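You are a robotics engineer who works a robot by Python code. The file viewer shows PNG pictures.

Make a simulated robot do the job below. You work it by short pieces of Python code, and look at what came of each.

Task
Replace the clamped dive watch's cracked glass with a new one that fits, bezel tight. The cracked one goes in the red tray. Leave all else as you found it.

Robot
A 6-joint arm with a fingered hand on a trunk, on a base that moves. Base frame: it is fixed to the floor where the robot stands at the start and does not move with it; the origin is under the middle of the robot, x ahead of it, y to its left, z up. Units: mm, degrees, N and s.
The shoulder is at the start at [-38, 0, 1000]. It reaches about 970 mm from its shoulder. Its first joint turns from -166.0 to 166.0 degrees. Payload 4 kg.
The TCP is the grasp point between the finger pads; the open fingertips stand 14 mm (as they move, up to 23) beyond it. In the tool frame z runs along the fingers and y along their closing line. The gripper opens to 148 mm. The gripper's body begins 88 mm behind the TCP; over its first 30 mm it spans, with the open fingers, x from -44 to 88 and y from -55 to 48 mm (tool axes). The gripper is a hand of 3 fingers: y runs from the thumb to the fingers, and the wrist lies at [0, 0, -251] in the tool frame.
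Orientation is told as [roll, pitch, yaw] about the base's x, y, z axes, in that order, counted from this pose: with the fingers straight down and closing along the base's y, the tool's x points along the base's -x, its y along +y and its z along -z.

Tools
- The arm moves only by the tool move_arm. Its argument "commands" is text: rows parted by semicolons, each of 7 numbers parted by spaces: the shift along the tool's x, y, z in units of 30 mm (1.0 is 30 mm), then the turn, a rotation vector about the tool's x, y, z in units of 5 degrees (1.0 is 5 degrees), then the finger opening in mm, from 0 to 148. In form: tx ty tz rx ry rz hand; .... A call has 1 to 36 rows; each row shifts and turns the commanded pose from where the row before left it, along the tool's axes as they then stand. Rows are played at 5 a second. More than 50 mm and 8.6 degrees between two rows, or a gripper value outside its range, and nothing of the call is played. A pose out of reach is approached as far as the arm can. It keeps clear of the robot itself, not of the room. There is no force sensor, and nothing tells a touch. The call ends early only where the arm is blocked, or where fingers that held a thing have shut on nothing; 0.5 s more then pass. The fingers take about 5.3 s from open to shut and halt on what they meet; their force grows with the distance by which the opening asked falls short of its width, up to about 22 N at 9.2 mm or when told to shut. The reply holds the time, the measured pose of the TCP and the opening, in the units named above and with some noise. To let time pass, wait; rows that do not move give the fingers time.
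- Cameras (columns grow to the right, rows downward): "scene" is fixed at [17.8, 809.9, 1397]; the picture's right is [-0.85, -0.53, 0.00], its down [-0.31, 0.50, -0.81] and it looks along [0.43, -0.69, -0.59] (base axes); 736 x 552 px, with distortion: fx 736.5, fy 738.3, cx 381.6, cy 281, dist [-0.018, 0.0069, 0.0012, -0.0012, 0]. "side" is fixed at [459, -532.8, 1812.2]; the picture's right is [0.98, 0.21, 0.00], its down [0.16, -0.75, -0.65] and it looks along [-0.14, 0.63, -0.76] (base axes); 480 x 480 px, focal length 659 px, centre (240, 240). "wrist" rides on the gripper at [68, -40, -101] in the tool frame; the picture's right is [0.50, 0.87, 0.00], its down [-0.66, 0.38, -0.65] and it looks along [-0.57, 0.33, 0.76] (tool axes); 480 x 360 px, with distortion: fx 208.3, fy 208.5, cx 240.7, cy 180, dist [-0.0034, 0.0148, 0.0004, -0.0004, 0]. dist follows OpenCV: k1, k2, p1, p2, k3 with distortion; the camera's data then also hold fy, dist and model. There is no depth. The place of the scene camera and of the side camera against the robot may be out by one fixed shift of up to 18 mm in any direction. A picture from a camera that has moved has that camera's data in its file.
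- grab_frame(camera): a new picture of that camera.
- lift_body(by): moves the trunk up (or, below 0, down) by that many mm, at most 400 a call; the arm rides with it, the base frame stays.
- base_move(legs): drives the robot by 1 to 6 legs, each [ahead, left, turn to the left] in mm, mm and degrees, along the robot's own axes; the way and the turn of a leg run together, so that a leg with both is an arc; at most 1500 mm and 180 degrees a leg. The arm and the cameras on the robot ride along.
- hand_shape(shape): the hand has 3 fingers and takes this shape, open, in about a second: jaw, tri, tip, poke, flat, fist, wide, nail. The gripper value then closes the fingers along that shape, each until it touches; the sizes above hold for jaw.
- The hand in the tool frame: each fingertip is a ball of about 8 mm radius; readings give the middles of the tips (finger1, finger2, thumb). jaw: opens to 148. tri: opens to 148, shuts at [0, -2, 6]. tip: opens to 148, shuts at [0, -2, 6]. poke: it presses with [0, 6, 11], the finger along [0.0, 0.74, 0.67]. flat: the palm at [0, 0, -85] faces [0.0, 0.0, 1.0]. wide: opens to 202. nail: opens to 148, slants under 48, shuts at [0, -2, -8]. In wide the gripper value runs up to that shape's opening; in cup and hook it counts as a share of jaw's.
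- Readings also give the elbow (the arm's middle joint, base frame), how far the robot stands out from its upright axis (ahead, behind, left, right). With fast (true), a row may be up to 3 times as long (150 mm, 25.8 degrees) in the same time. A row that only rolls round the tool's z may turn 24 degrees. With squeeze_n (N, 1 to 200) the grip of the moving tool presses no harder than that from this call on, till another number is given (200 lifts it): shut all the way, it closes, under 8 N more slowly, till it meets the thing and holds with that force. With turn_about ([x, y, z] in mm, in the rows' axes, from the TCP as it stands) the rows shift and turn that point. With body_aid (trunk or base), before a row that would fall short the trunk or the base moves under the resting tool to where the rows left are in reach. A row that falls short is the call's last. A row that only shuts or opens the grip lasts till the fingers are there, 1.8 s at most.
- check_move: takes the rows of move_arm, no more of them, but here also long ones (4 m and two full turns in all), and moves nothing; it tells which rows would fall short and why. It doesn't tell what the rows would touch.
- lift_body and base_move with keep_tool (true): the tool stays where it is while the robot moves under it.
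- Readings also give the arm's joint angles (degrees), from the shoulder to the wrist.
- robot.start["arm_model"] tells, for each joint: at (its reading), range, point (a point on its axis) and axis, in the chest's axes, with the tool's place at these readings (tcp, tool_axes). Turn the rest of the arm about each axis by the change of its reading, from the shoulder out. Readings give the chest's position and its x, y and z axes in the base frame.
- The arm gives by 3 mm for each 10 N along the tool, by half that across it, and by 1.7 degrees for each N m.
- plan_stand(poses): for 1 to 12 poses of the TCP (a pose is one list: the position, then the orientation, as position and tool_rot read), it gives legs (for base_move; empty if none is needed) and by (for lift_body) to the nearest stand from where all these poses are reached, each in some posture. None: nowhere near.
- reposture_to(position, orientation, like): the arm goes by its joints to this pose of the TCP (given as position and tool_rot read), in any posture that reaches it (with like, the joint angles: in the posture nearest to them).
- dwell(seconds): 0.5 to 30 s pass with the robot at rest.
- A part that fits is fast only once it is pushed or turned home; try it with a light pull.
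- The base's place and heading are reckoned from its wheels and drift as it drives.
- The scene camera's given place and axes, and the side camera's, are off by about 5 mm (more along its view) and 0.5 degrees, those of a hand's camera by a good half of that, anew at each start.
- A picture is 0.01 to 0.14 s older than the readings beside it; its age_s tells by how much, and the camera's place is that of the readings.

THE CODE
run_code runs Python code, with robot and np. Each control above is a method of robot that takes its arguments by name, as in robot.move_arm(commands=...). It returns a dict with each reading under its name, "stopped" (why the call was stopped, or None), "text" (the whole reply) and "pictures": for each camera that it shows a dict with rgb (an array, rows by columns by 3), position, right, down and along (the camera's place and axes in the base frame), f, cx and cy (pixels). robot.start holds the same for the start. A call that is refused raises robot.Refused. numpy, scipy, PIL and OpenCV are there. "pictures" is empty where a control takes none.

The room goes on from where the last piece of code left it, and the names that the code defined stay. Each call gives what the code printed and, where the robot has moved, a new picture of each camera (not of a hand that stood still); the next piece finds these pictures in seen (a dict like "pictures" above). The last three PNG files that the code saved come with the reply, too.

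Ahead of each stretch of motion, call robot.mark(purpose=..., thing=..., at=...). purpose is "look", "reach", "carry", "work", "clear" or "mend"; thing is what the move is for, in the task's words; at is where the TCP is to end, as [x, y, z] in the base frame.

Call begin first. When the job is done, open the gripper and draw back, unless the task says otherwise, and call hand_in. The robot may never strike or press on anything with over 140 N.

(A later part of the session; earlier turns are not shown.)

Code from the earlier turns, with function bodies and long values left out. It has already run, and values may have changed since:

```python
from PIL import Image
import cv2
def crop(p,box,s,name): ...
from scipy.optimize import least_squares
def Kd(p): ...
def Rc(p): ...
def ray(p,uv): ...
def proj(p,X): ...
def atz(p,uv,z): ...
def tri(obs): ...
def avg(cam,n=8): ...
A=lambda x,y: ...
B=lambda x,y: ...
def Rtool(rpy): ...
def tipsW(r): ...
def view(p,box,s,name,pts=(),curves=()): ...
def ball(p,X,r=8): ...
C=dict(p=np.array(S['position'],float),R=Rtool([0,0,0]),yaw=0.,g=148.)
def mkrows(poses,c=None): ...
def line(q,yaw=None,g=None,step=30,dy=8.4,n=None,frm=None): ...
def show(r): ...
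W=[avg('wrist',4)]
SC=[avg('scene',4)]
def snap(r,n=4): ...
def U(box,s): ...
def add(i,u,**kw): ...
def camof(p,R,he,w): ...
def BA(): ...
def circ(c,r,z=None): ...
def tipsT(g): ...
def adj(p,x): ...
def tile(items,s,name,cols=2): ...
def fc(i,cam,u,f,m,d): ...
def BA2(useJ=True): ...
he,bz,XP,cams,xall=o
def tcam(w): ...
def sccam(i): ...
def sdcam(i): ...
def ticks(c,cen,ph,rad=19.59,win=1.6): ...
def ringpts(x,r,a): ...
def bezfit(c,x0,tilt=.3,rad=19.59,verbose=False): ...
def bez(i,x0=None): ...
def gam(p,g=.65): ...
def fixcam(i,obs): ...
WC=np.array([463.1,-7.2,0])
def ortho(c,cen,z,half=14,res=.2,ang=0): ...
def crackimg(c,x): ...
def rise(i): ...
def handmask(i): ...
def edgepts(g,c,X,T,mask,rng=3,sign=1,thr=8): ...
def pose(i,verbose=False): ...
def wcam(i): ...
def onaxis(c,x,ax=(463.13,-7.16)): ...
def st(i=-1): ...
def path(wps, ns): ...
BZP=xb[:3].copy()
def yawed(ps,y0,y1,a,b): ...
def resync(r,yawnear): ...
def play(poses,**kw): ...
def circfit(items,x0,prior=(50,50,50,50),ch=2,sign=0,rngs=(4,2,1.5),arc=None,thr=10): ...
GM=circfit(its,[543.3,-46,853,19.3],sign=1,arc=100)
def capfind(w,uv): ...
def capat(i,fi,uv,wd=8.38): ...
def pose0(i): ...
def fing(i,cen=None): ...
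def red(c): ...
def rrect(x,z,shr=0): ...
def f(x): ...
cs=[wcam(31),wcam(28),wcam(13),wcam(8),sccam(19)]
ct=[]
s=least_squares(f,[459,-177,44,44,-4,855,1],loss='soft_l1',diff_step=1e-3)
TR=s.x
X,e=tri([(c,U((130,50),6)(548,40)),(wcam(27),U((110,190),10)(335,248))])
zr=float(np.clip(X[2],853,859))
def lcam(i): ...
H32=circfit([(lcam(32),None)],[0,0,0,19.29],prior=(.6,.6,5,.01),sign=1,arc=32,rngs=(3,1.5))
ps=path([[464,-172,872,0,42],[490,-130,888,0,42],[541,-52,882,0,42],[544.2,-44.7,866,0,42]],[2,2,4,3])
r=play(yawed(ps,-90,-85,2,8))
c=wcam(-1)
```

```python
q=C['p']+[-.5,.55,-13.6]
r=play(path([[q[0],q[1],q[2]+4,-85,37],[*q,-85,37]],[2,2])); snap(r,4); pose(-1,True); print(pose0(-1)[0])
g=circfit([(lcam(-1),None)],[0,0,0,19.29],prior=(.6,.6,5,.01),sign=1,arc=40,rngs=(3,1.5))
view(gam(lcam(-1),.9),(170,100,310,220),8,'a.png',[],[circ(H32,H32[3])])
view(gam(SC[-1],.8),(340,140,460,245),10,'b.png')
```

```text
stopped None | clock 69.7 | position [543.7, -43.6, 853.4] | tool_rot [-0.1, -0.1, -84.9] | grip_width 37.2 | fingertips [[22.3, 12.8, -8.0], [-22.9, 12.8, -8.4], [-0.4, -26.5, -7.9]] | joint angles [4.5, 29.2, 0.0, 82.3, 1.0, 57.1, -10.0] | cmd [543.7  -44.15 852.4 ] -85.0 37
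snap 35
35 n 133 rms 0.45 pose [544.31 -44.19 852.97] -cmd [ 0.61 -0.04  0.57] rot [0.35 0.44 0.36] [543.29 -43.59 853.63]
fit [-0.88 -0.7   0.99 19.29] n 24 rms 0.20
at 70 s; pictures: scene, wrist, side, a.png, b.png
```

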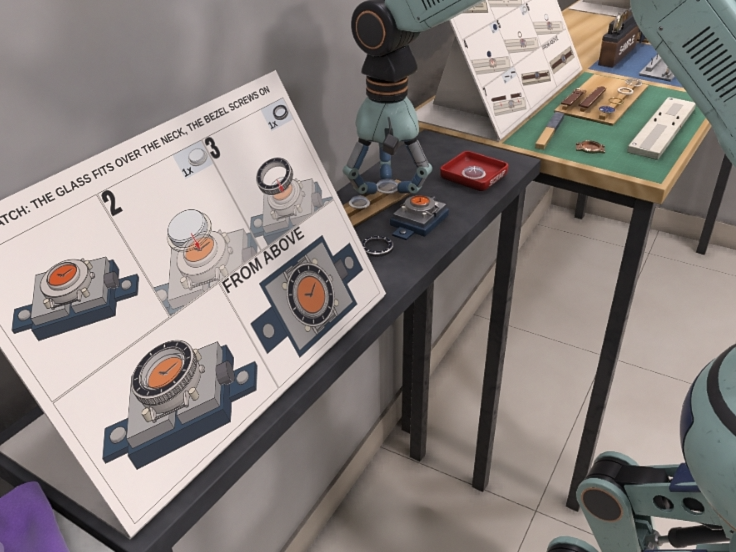

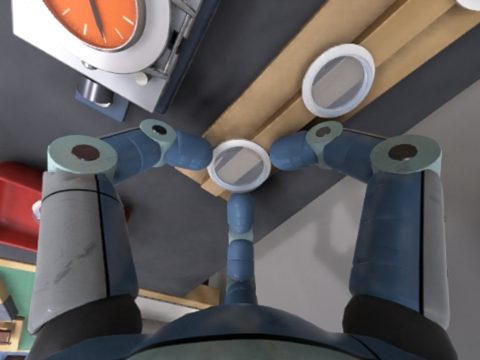

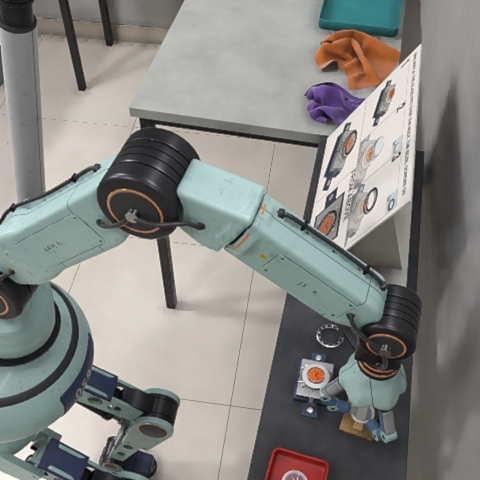

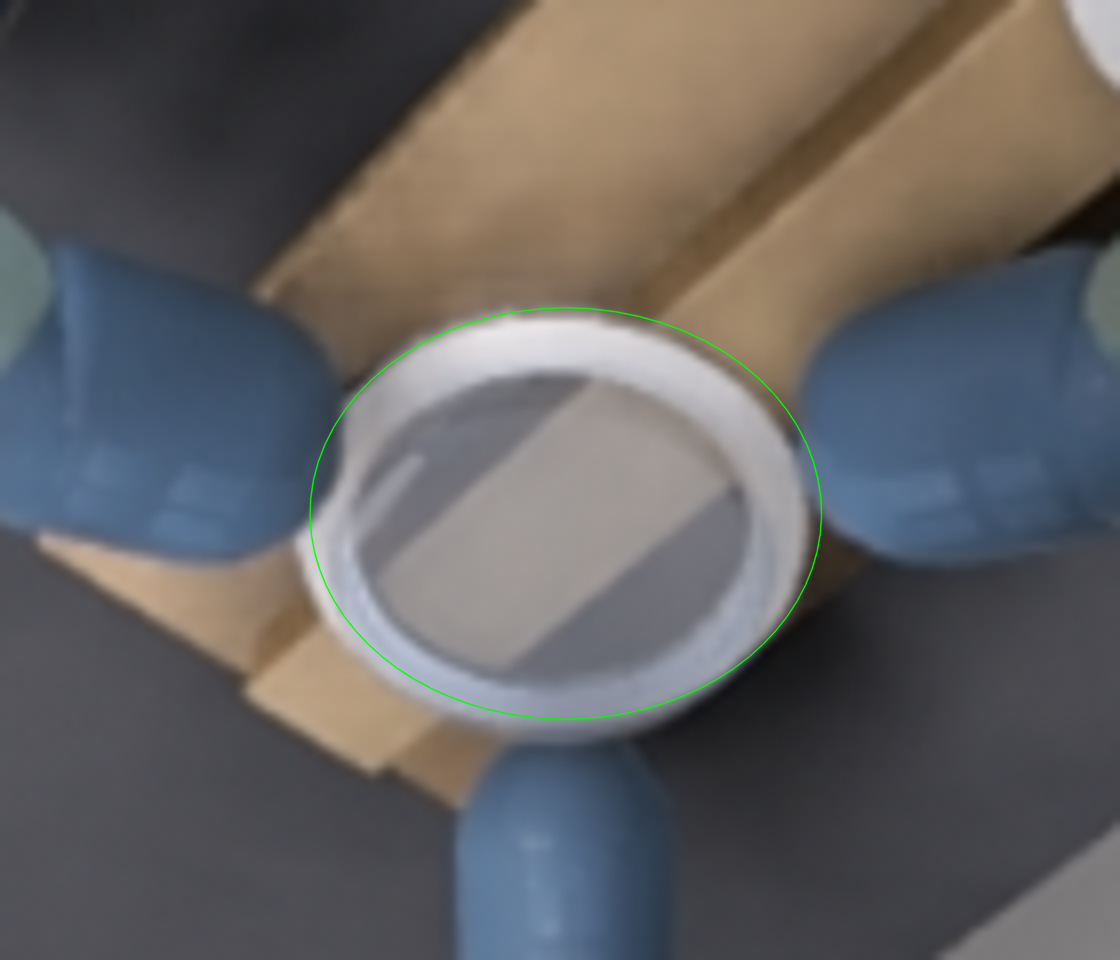

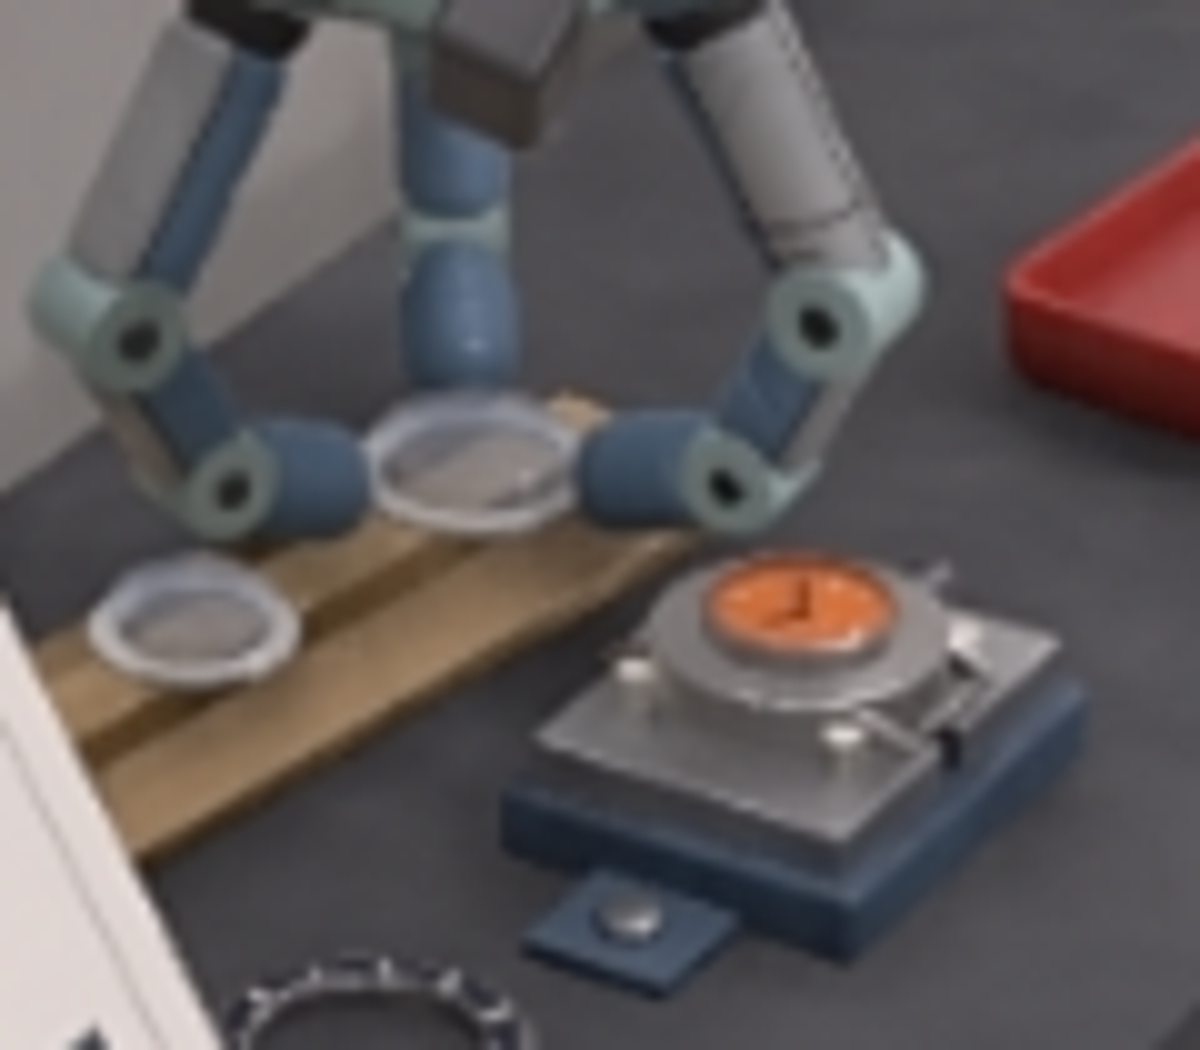

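```python
q=C['p']+[-.5,-1.1,0]
r=play([(q,-85,37),(q,-85,0)],squeeze_n=5); snap(r,3)
robot.mark(purpose='carry',thing='new glass onto the watch',at=[463.1,-7.2,870])
r=play(line(q+[0,0,8],n=3)); snap(r,6); pose(-1,True)
tile([(W[-2],(180,110,300,220)),(W[-1],(180,110,300,220))],7,'a.png')
view(gam(lcam(-1),.9),(190,120,290,210),11,'b.png',[],[circ(H32,H32[3])])
tile([(gam(SC[-2]),(345,150,425,220)),(gam(SC[-1]),(345,150,425,220))],10,'c.png')
```

```text
stopped None | clock 70.6 | position [544.1, -44.9, 853.8] | tool_rot [-0.1, 0.0, -84.9] | grip_width 31.3 | fingertips [[20.5, 11.7, -7.7], [-20.0, 11.4, -7.8], [0.6, -23.6, -7.7]] | joint angles [4.6, 29.2, 0.0, 82.4, 1.0, 57.1, -10.2] | cmd [543.2  -45.25 852.4 ] -85 0
snap 36
stopped None | clock 71.5 | position [543.0, -43.9, 861.1] | tool_rot [-0.1, -0.1, -84.9] | grip_width 31.4 | fingertips [[20.5, 11.7, -7.7], [-20.0, 11.4, -7.8], [0.6, -23.6, -7.7]] | joint angles [4.6, 28.6, 0.0, 82.1, 1.0, 58.0, -10.1] | cmd [543.2  -45.25 860.4 ] -85.0 0
snap 37
37 n 136 rms 0.47 pose [543.59 -45.06 861.31] -cmd [0.39 0.19 0.91] rot [-0.12  0.21  0.43]
at 72 s; pictures: scene, wrist, side, a.png, b.png, c.png
```

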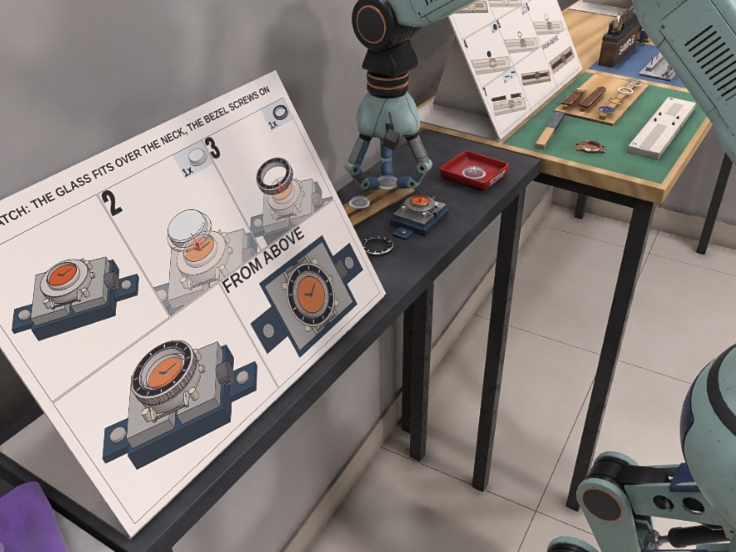

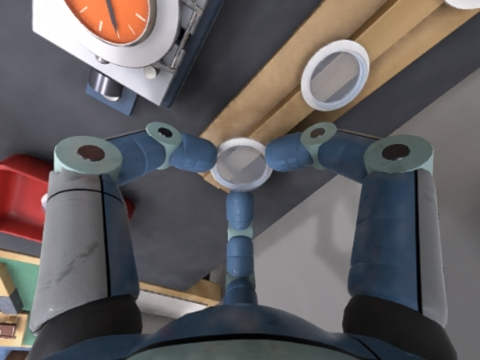

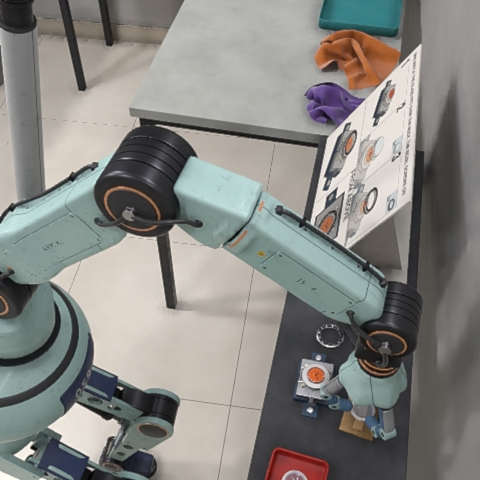

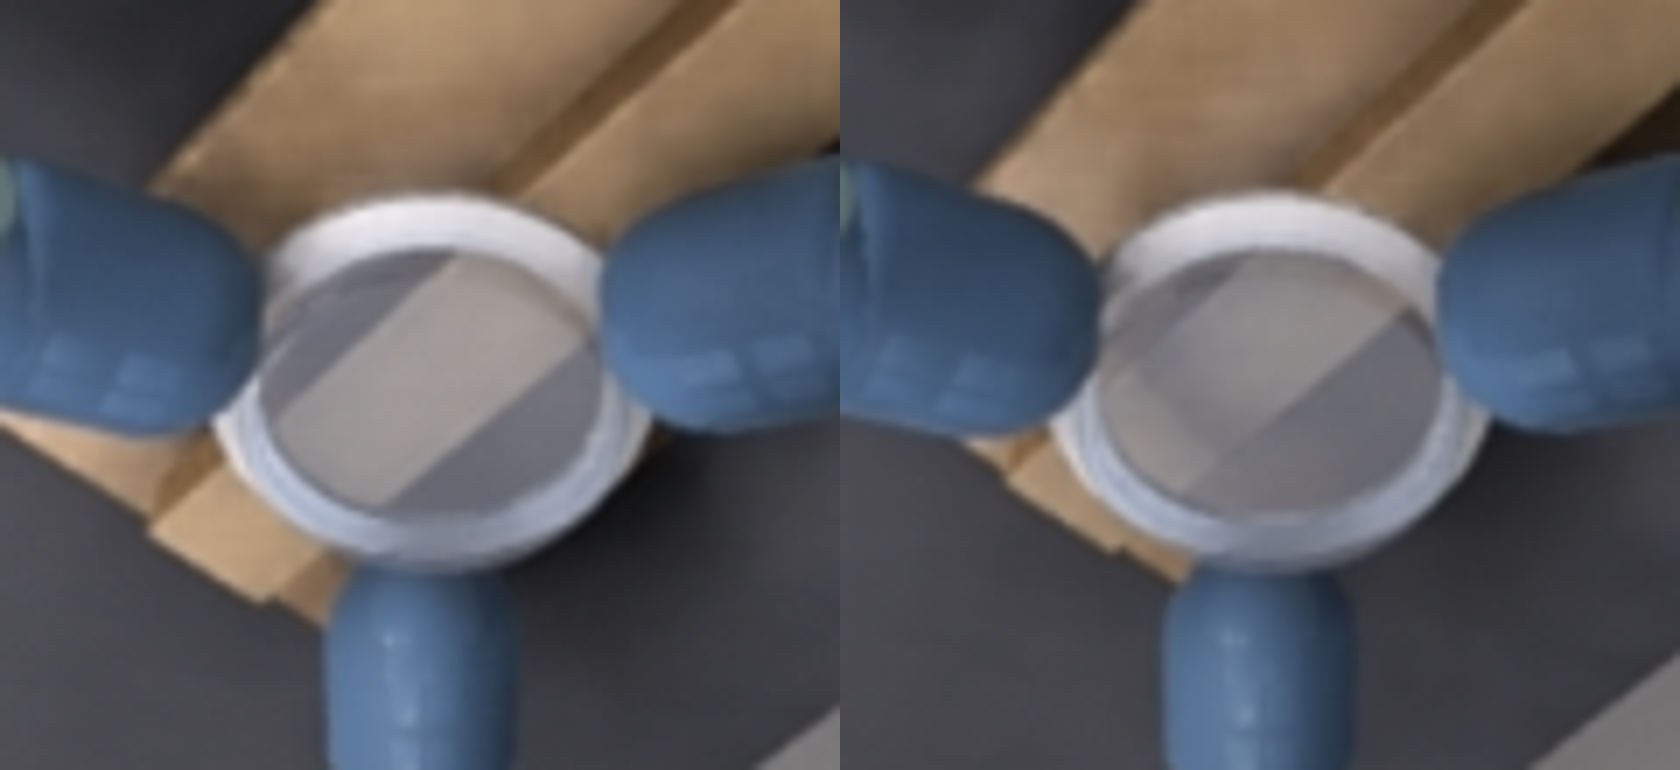

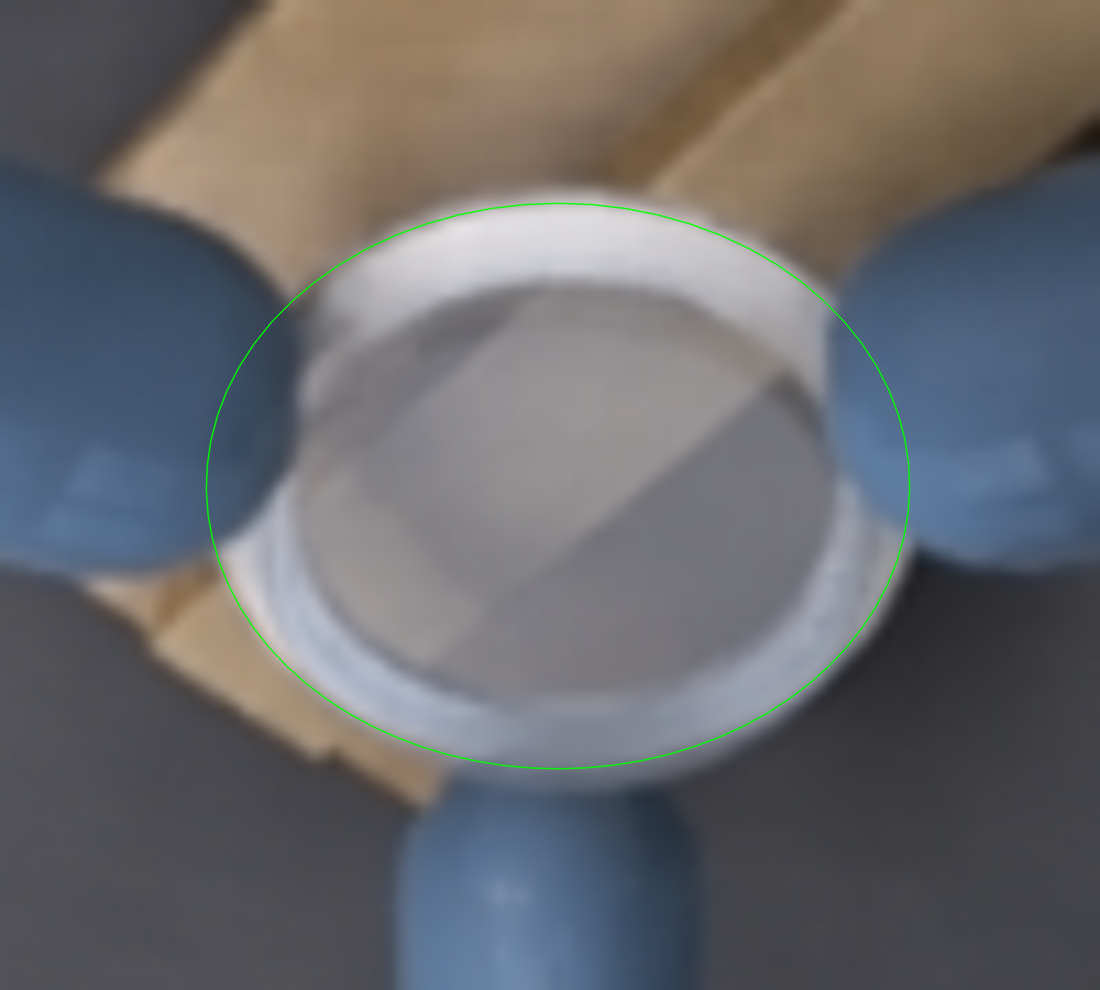

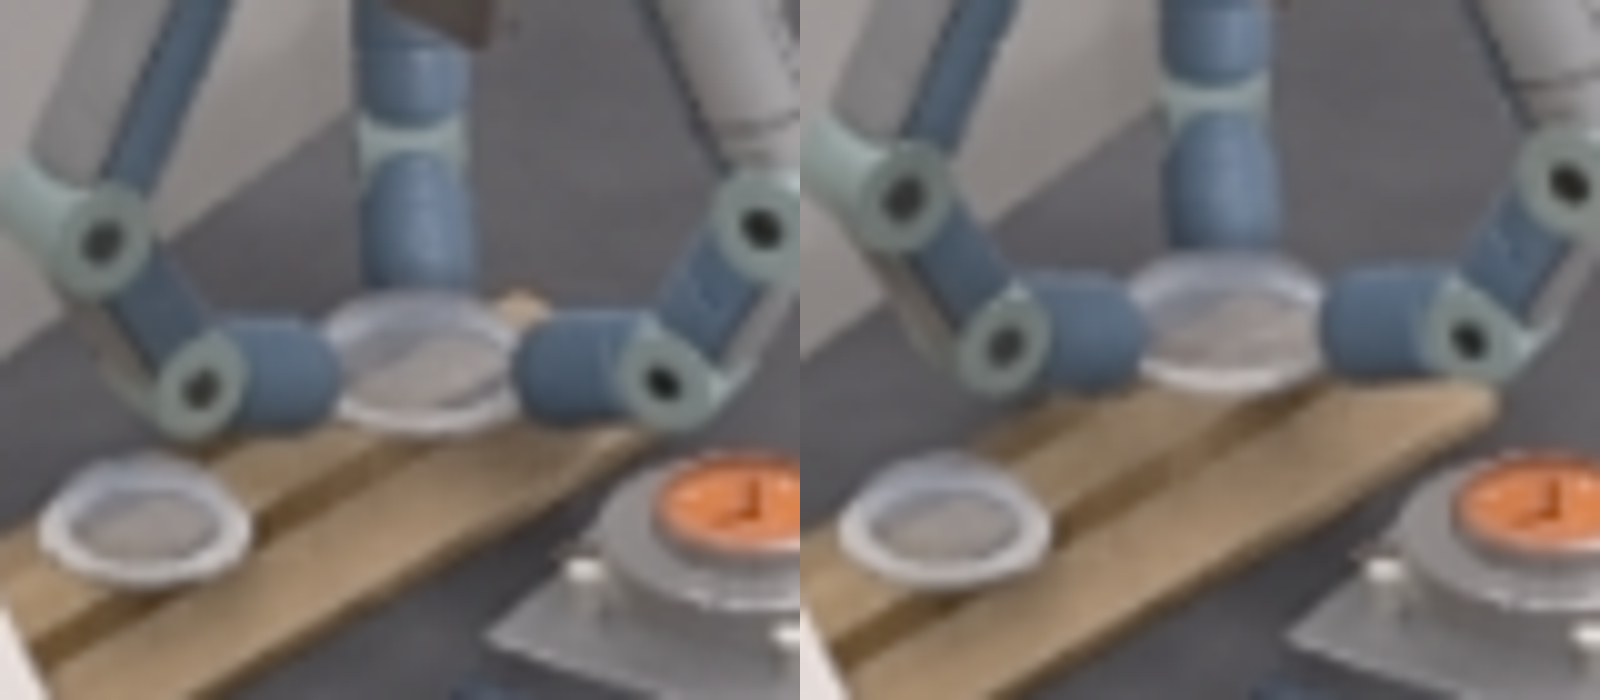

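```python
ps=path([[542,-44.5,884,0,0],[515,-32,895,0,0],[466,-7.5,890,0,0],[463.6,-6.2,876,0,0]],[2,2,3,4])
r=play(yawed(ps,-85,-90,2,7)); snap(r,8); pose(-1,True); print(pose0(-1)[0])
redch=lambda a:(a[...,0]-a[...,1]).astype(float)
DL=circfit([(wcam(i),handmask(i)) for i in (1,2,3,9,10,14,23,27,34,37)],[463.13,-7.16,872.5,13.3],ch=redch,sign=1,rngs=(3,1.5),thr=5)
view(gam(wcam(-1),.9),(190,110,290,205),12,'a.png',[],[circ(DL,DL[3])])
view(gam(SC[-1],.8),(380,165,460,240),12,'b.png')
```

```text
stopped None | clock 74.0 | position [462.6, -5.8, 875.5] | tool_rot [-0.1, -0.2, -90.0] | grip_width 31.4 | fingertips [[20.5, 11.7, -7.7], [-20.0, 11.4, -7.8], [0.6, -23.6, -7.7]] | joint angles [0.6, 16.5, 0.0, 101.0, -0.1, 51.3, -0.5] | cmd [463.6  -6.2 876. ] -90.0 0
snap 38
38 n 158 rms 0.30 pose [462.64  -6.61 875.89] -cmd [-0.96 -0.41 -0.11] rot [-0.04  0.12  0.14] [462.84  -6.15 876.41]
fit [463.47  -7.38 872.01  13.1 ] n 689 rms 0.39
at 74 s; pictures: scene, wrist, side, a.png, b.png
```

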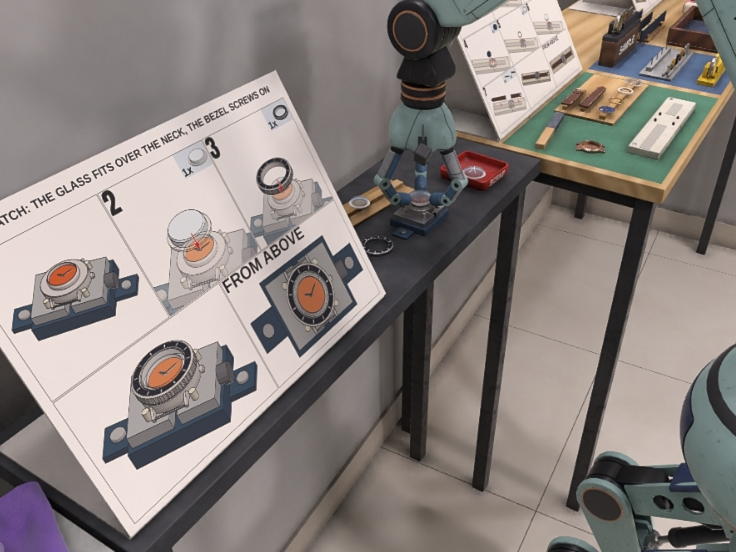

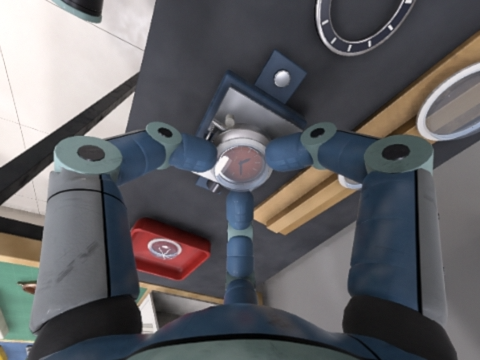

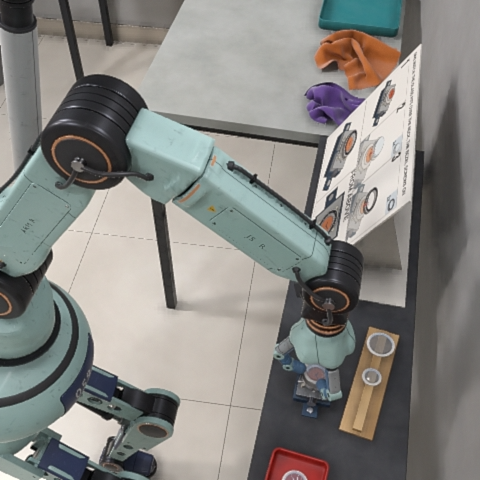

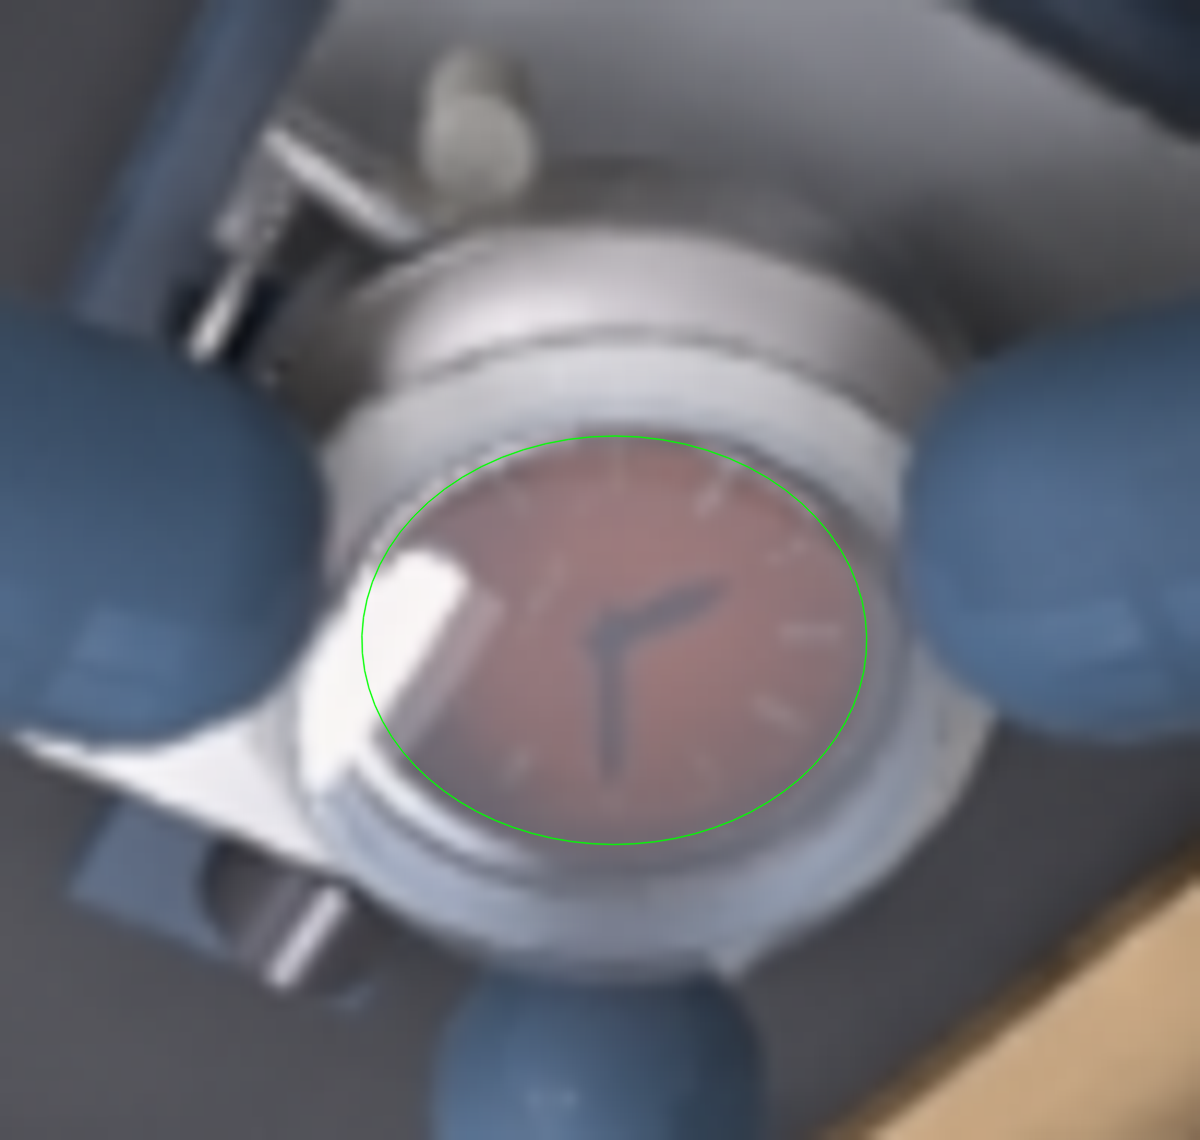

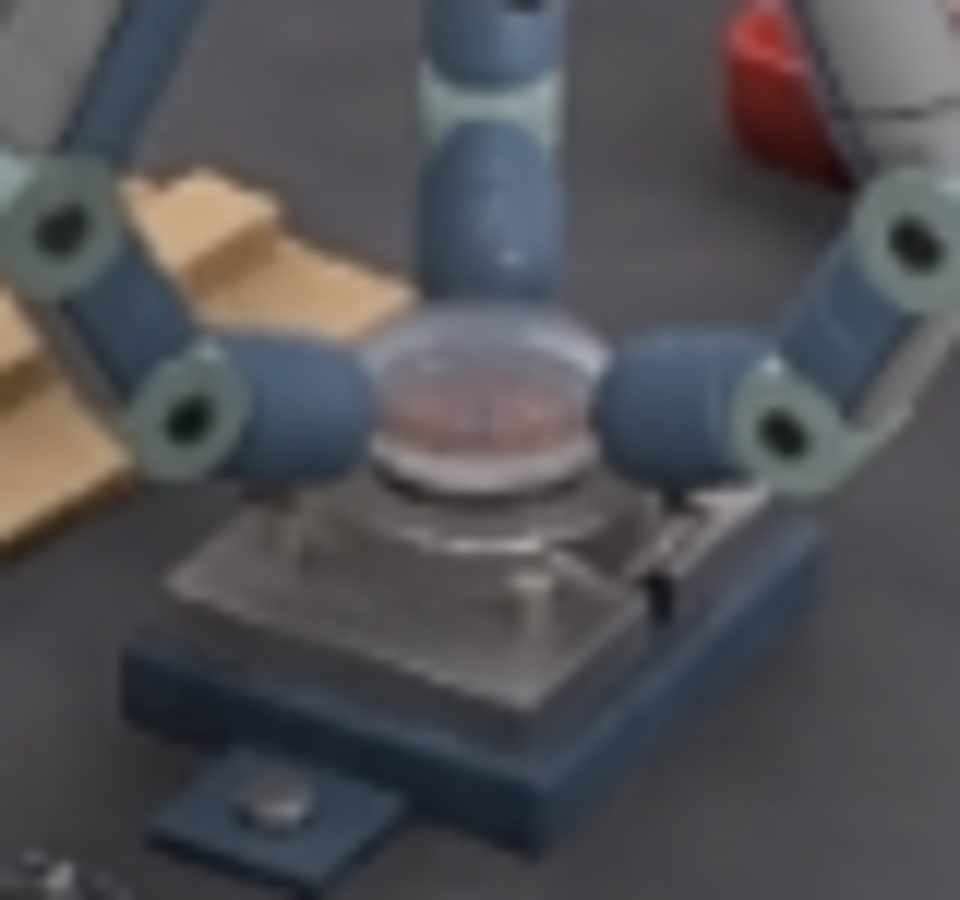

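```python
q=C['p']+[.3,-.35,0]
r=play([(np.array([q[0],q[1],z]),-90,0) for z in (875,873.6,872.3,871,869.7,868.4)]); snap(r,6); pose(-1,True); print(pose0(-1)[0])
tile([(W[29],(180,110,300,220)),(W[-1],(180,110,300,220))],7,'a.png')
tile([(gam(SC[29]),(380,165,460,240)),(gam(SC[-1]),(380,165,460,240))],10,'b.png')
```

```text
stopped None | clock 75.4 | position [463.9, -7.3, 871.0] | tool_rot [0.0, -0.2, -90.0] | grip_width 31.4 | fingertips [[20.5, 11.7, -7.7], [-20.0, 11.4, -7.8], [0.6, -23.6, -7.7]] | joint angles [0.7, 17.0, 0.0, 101.2, -0.1, 50.4, -0.7] | cmd [463.9   -6.55 868.4 ] -90 0
snap 39
39 n 154 rms 0.31 pose [463.39  -7.59 869.84] -cmd [-0.51 -1.04  1.44] rot [-0.04  0.03  0.16] [463.75  -7.54 871.19]
at 75 s; pictures: scene, wrist, side, a.png, b.png
```

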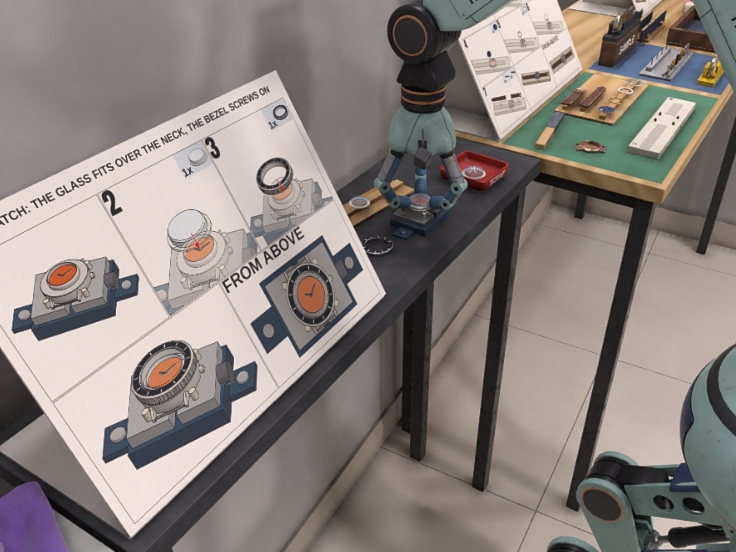

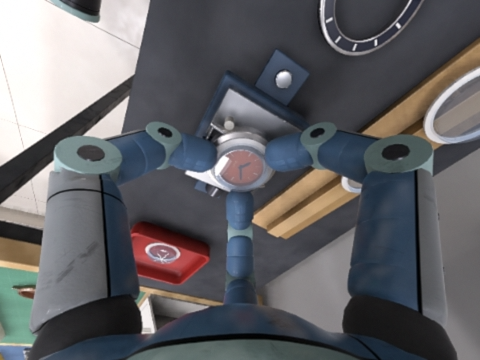

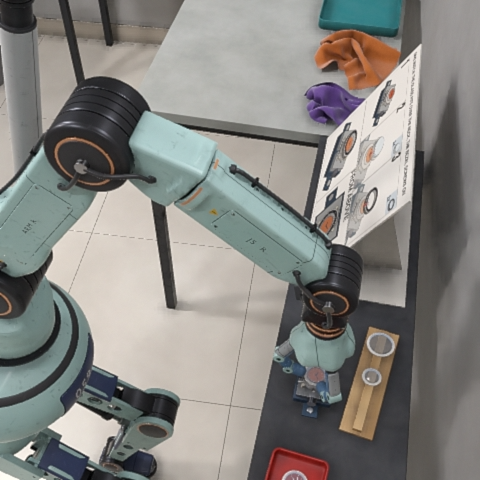

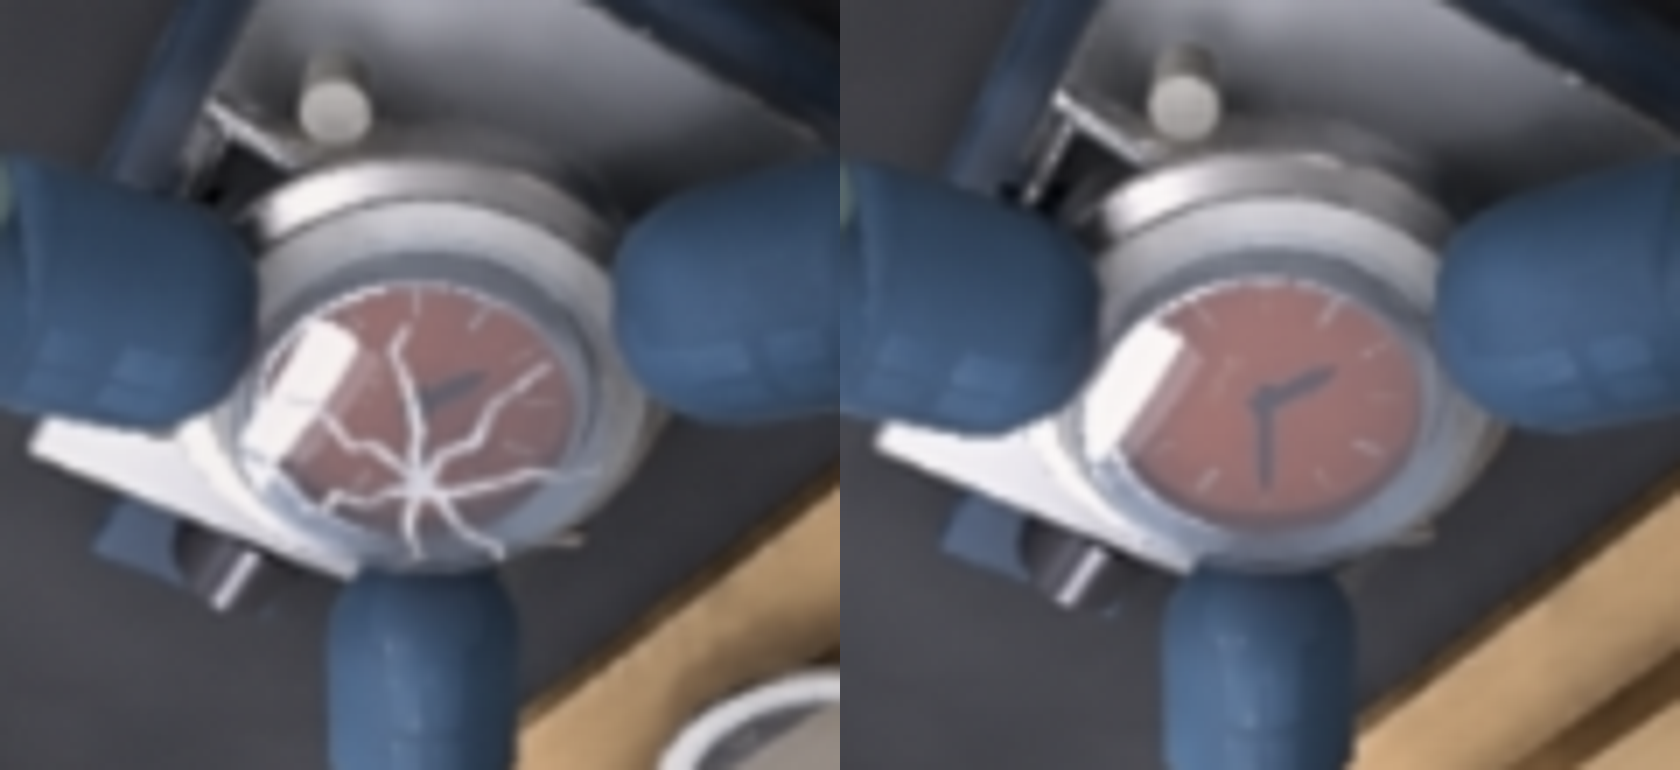

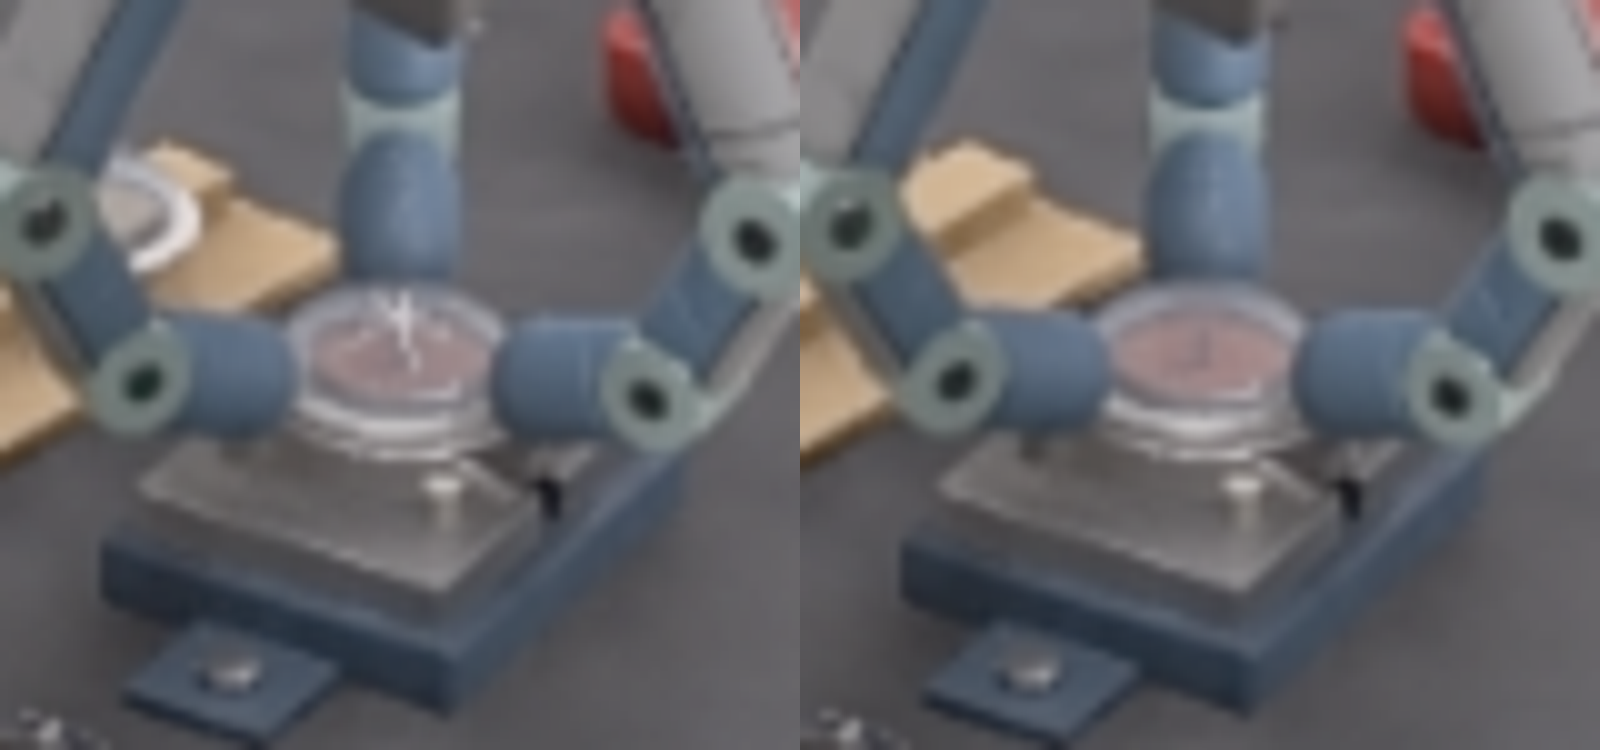

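```python
robot.mark(purpose='work',thing='new glass: press home',at=[463.1,-7.2,869.5])
q=C['p'].copy()
r=play([(q+[0,.2,-1.3],-90,0),(q+[0,.4,-2.8],-90,0)]); snap(r,4); pose(-1,True)
robot.mark(purpose='clear',thing='new glass',at=[463.1,-7.2,895])
r=play([(q+[0,.4,.3],-90,0),(q+[0,.4,.3],-90,44),(q+[0,.4,5],-90,44),(q+[0,.4,15],-90,44),(q+[0,.4,26],-90,44)]); snap(r,8); pose(-1,True)
def cmp(i,j,z,name,half=26,res=.07):
    Image.fromarray(np.clip(np.hstack([ortho(wcam(k),WC,z,half,res) for k in(i,j)]),0,255).astype(np.uint8)).save(name)
cmp(27,-1,870,'a.png')
tile([(gam(SC[27]),(380,165,460,240)),(gam(SC[-1]),(380,165,460,240))],10,'b.png')
for i in(23,24,27,-1): circfit([(wcam(i),None)],[463.1,-7.2,870.5,19.1],prior=(1,1,.01,.01),sign=1,arc=50,rngs=(1.2,.8),thr=3)
```

```text
stopped None | clock 76.0 | position [464.2, -7.4, 869.6] | tool_rot [0.1, -0.2, -90.0] | grip_width 31.9 | fingertips [[21.3, 10.1, -9.5], [-20.0, 11.4, -7.8], [0.6, -23.6, -7.7]] | joint angles [0.7, 17.1, 0.0, 101.3, -0.1, 50.2, -0.7] | cmd [463.9   -6.15 865.6 ] -90 0
snap 40
40 n 155 rms 0.34 pose [463.5   -7.81 869.21] -cmd [-0.4  -1.66  3.61] rot [-0.01 -0.07  0.2 ] stopped None | clock 78.0 | position [462.7, -5.8, 895.2] | tool_rot [0.0, -0.2, -90.0] | grip_width 43.0 | fingertips [[26.3, 15.2, -7.7], [-26.5, 15.1, -7.7], [-0.7, -30.5, -8.5]] | joint angles [0.7, 14.9, 0.0, 100.0, -0.1, 53.8, -0.6] | cmd [463.9   -6.15 894.4 ] -90 44
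snap 41
41 n 208 rms 0.36 pose [462.41  -7.31 895.6 ] -cmd [-1.49 -1.16  1.2 ] rot [ 0.18 -0.07  0.32] fit [463.51  -7.   870.5   19.1 ] n 27 rms 0.15
fit [463.44  -6.94 870.5   19.1 ] n 28 rms 0.15
fit [463.34  -7.68 870.5   19.1 ] n 29 rms 0.21
fit [463.29  -6.68 870.5   19.1 ] n 28 rms 0.18
at 78 s; pictures: scene, wrist, side, a.png, b.png
```

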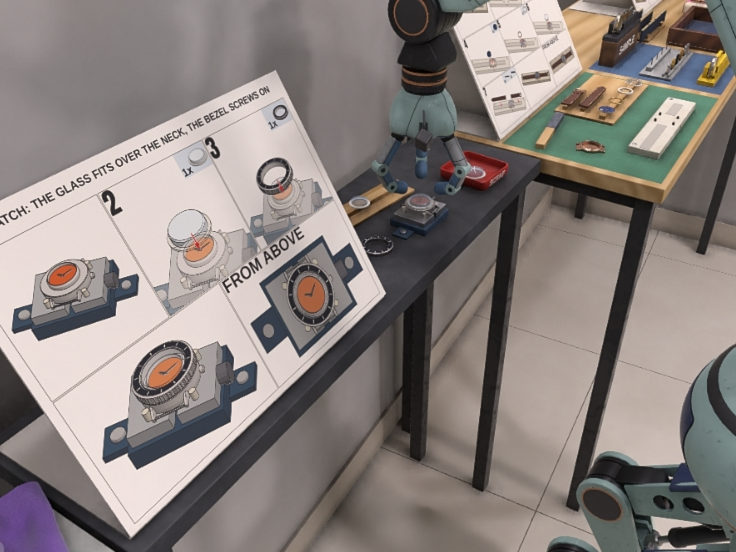

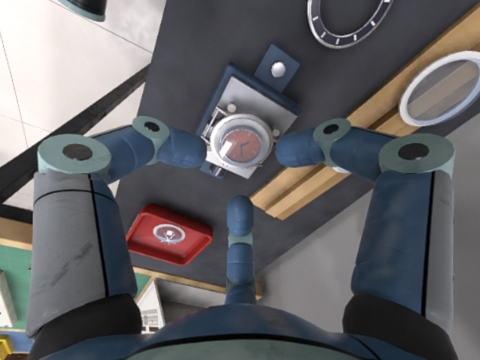

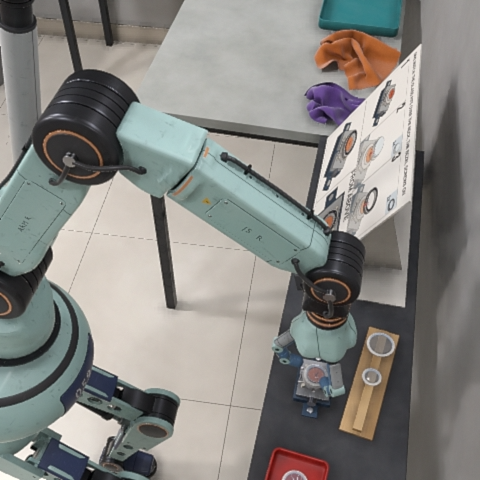

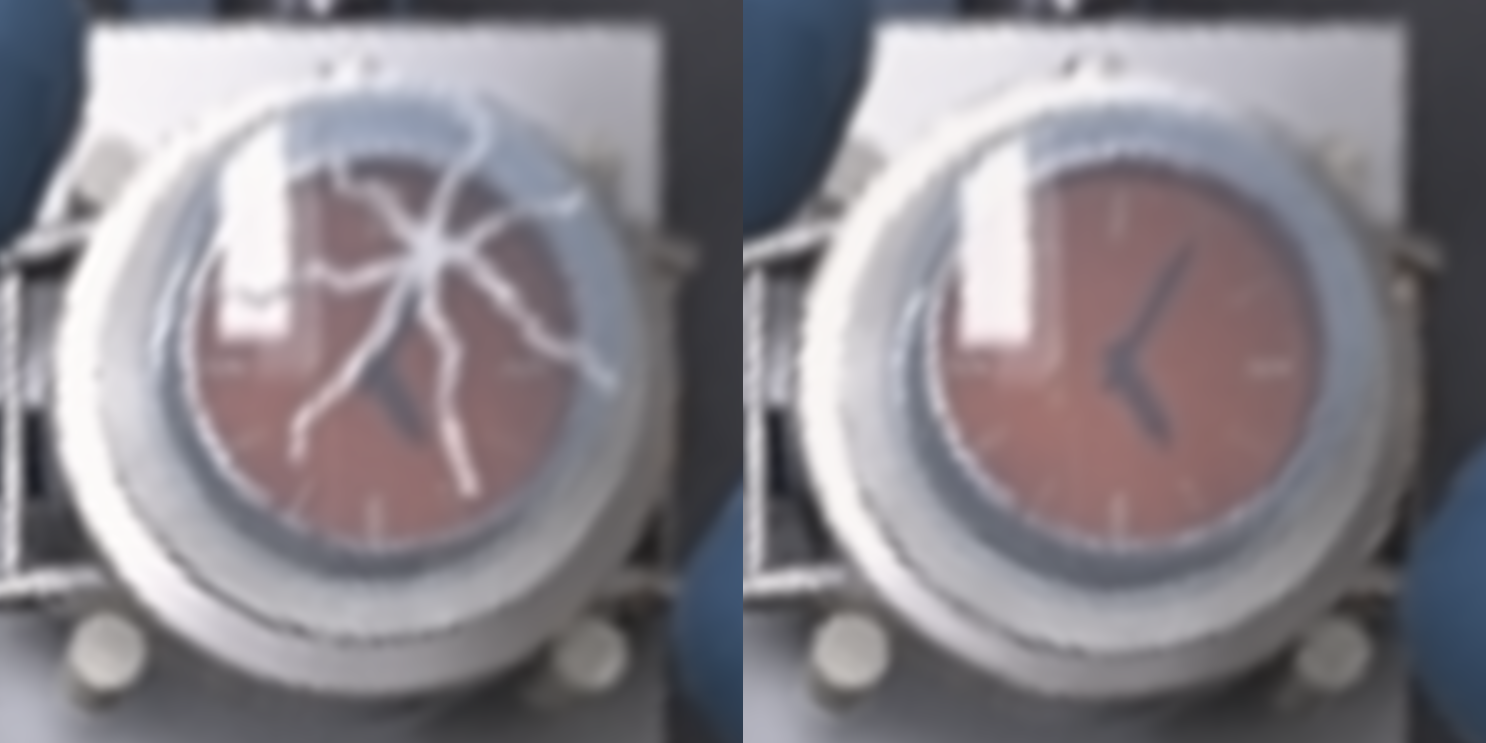

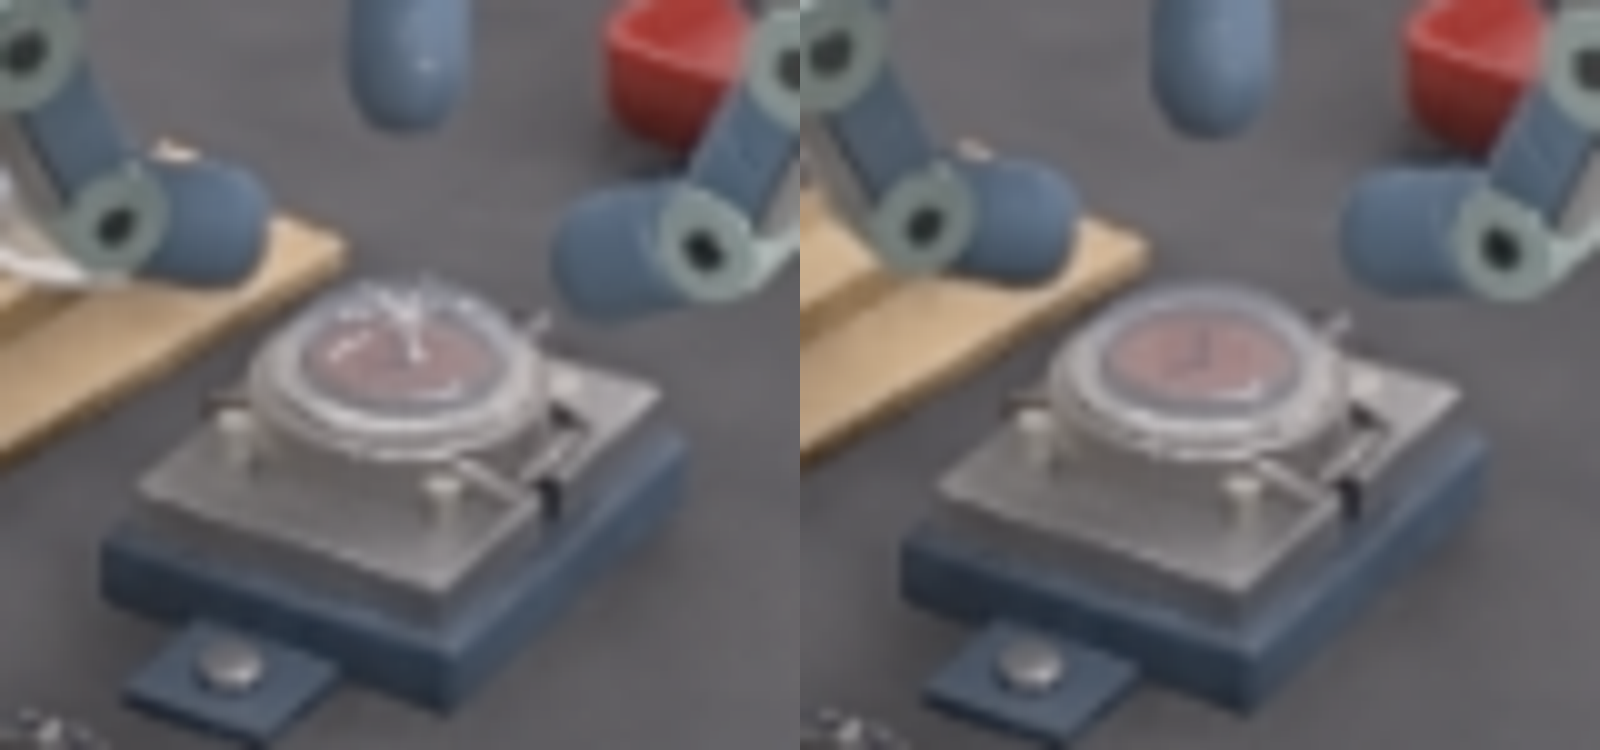

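```python
robot.mark(purpose='reach',thing='bezel',at=[478.2,89.5,840])
ps=path([[470,40,897,0,48],[478,86,885,0,48],[478.8,90.3,856,0,48]],[6,5,5])
r=play(yawed(ps,-90,30,0,15)); snap(r,6); pose(-1,True); print(pose0(-1)[0])
c=wcam(-1); x=bezfit(c,BZP,verbose=True); print(x,x[:3]-pose(-1)[0])
view(gam(c,.8),(150,80,330,230),7,'a.png')
```

```text
stopped None | clock 81.5 | position [479.1, 90.7, 857.6] | tool_rot [0.0, -0.2, 30.1] | grip_width 48.5 | fingertips [[27.8, 15.9, -7.6], [-28.4, 16.1, -8.2], [-0.6, -32.0, -8.1]] | joint angles [-10.5, 21.0, 0.0, 96.9, -2.6, 50.8, -108.1] | cmd [478.8  90.3 856. ] 30.0 48
snap 42
42 n 97 rms 0.26 pose [478.2   90.53 857.13] -cmd [-0.6   0.23  1.13] rot [-0.22 -0.1  -0.02] [478.29  90.8  857.11]
n 12 rms px 0.07278617550546274
[476.62  89.47 844.28  -4.51  -0.44  -0.1 ] [ -1.58  -1.06 -12.85]
at 82 s; pictures: scene, wrist, side, a.png
```

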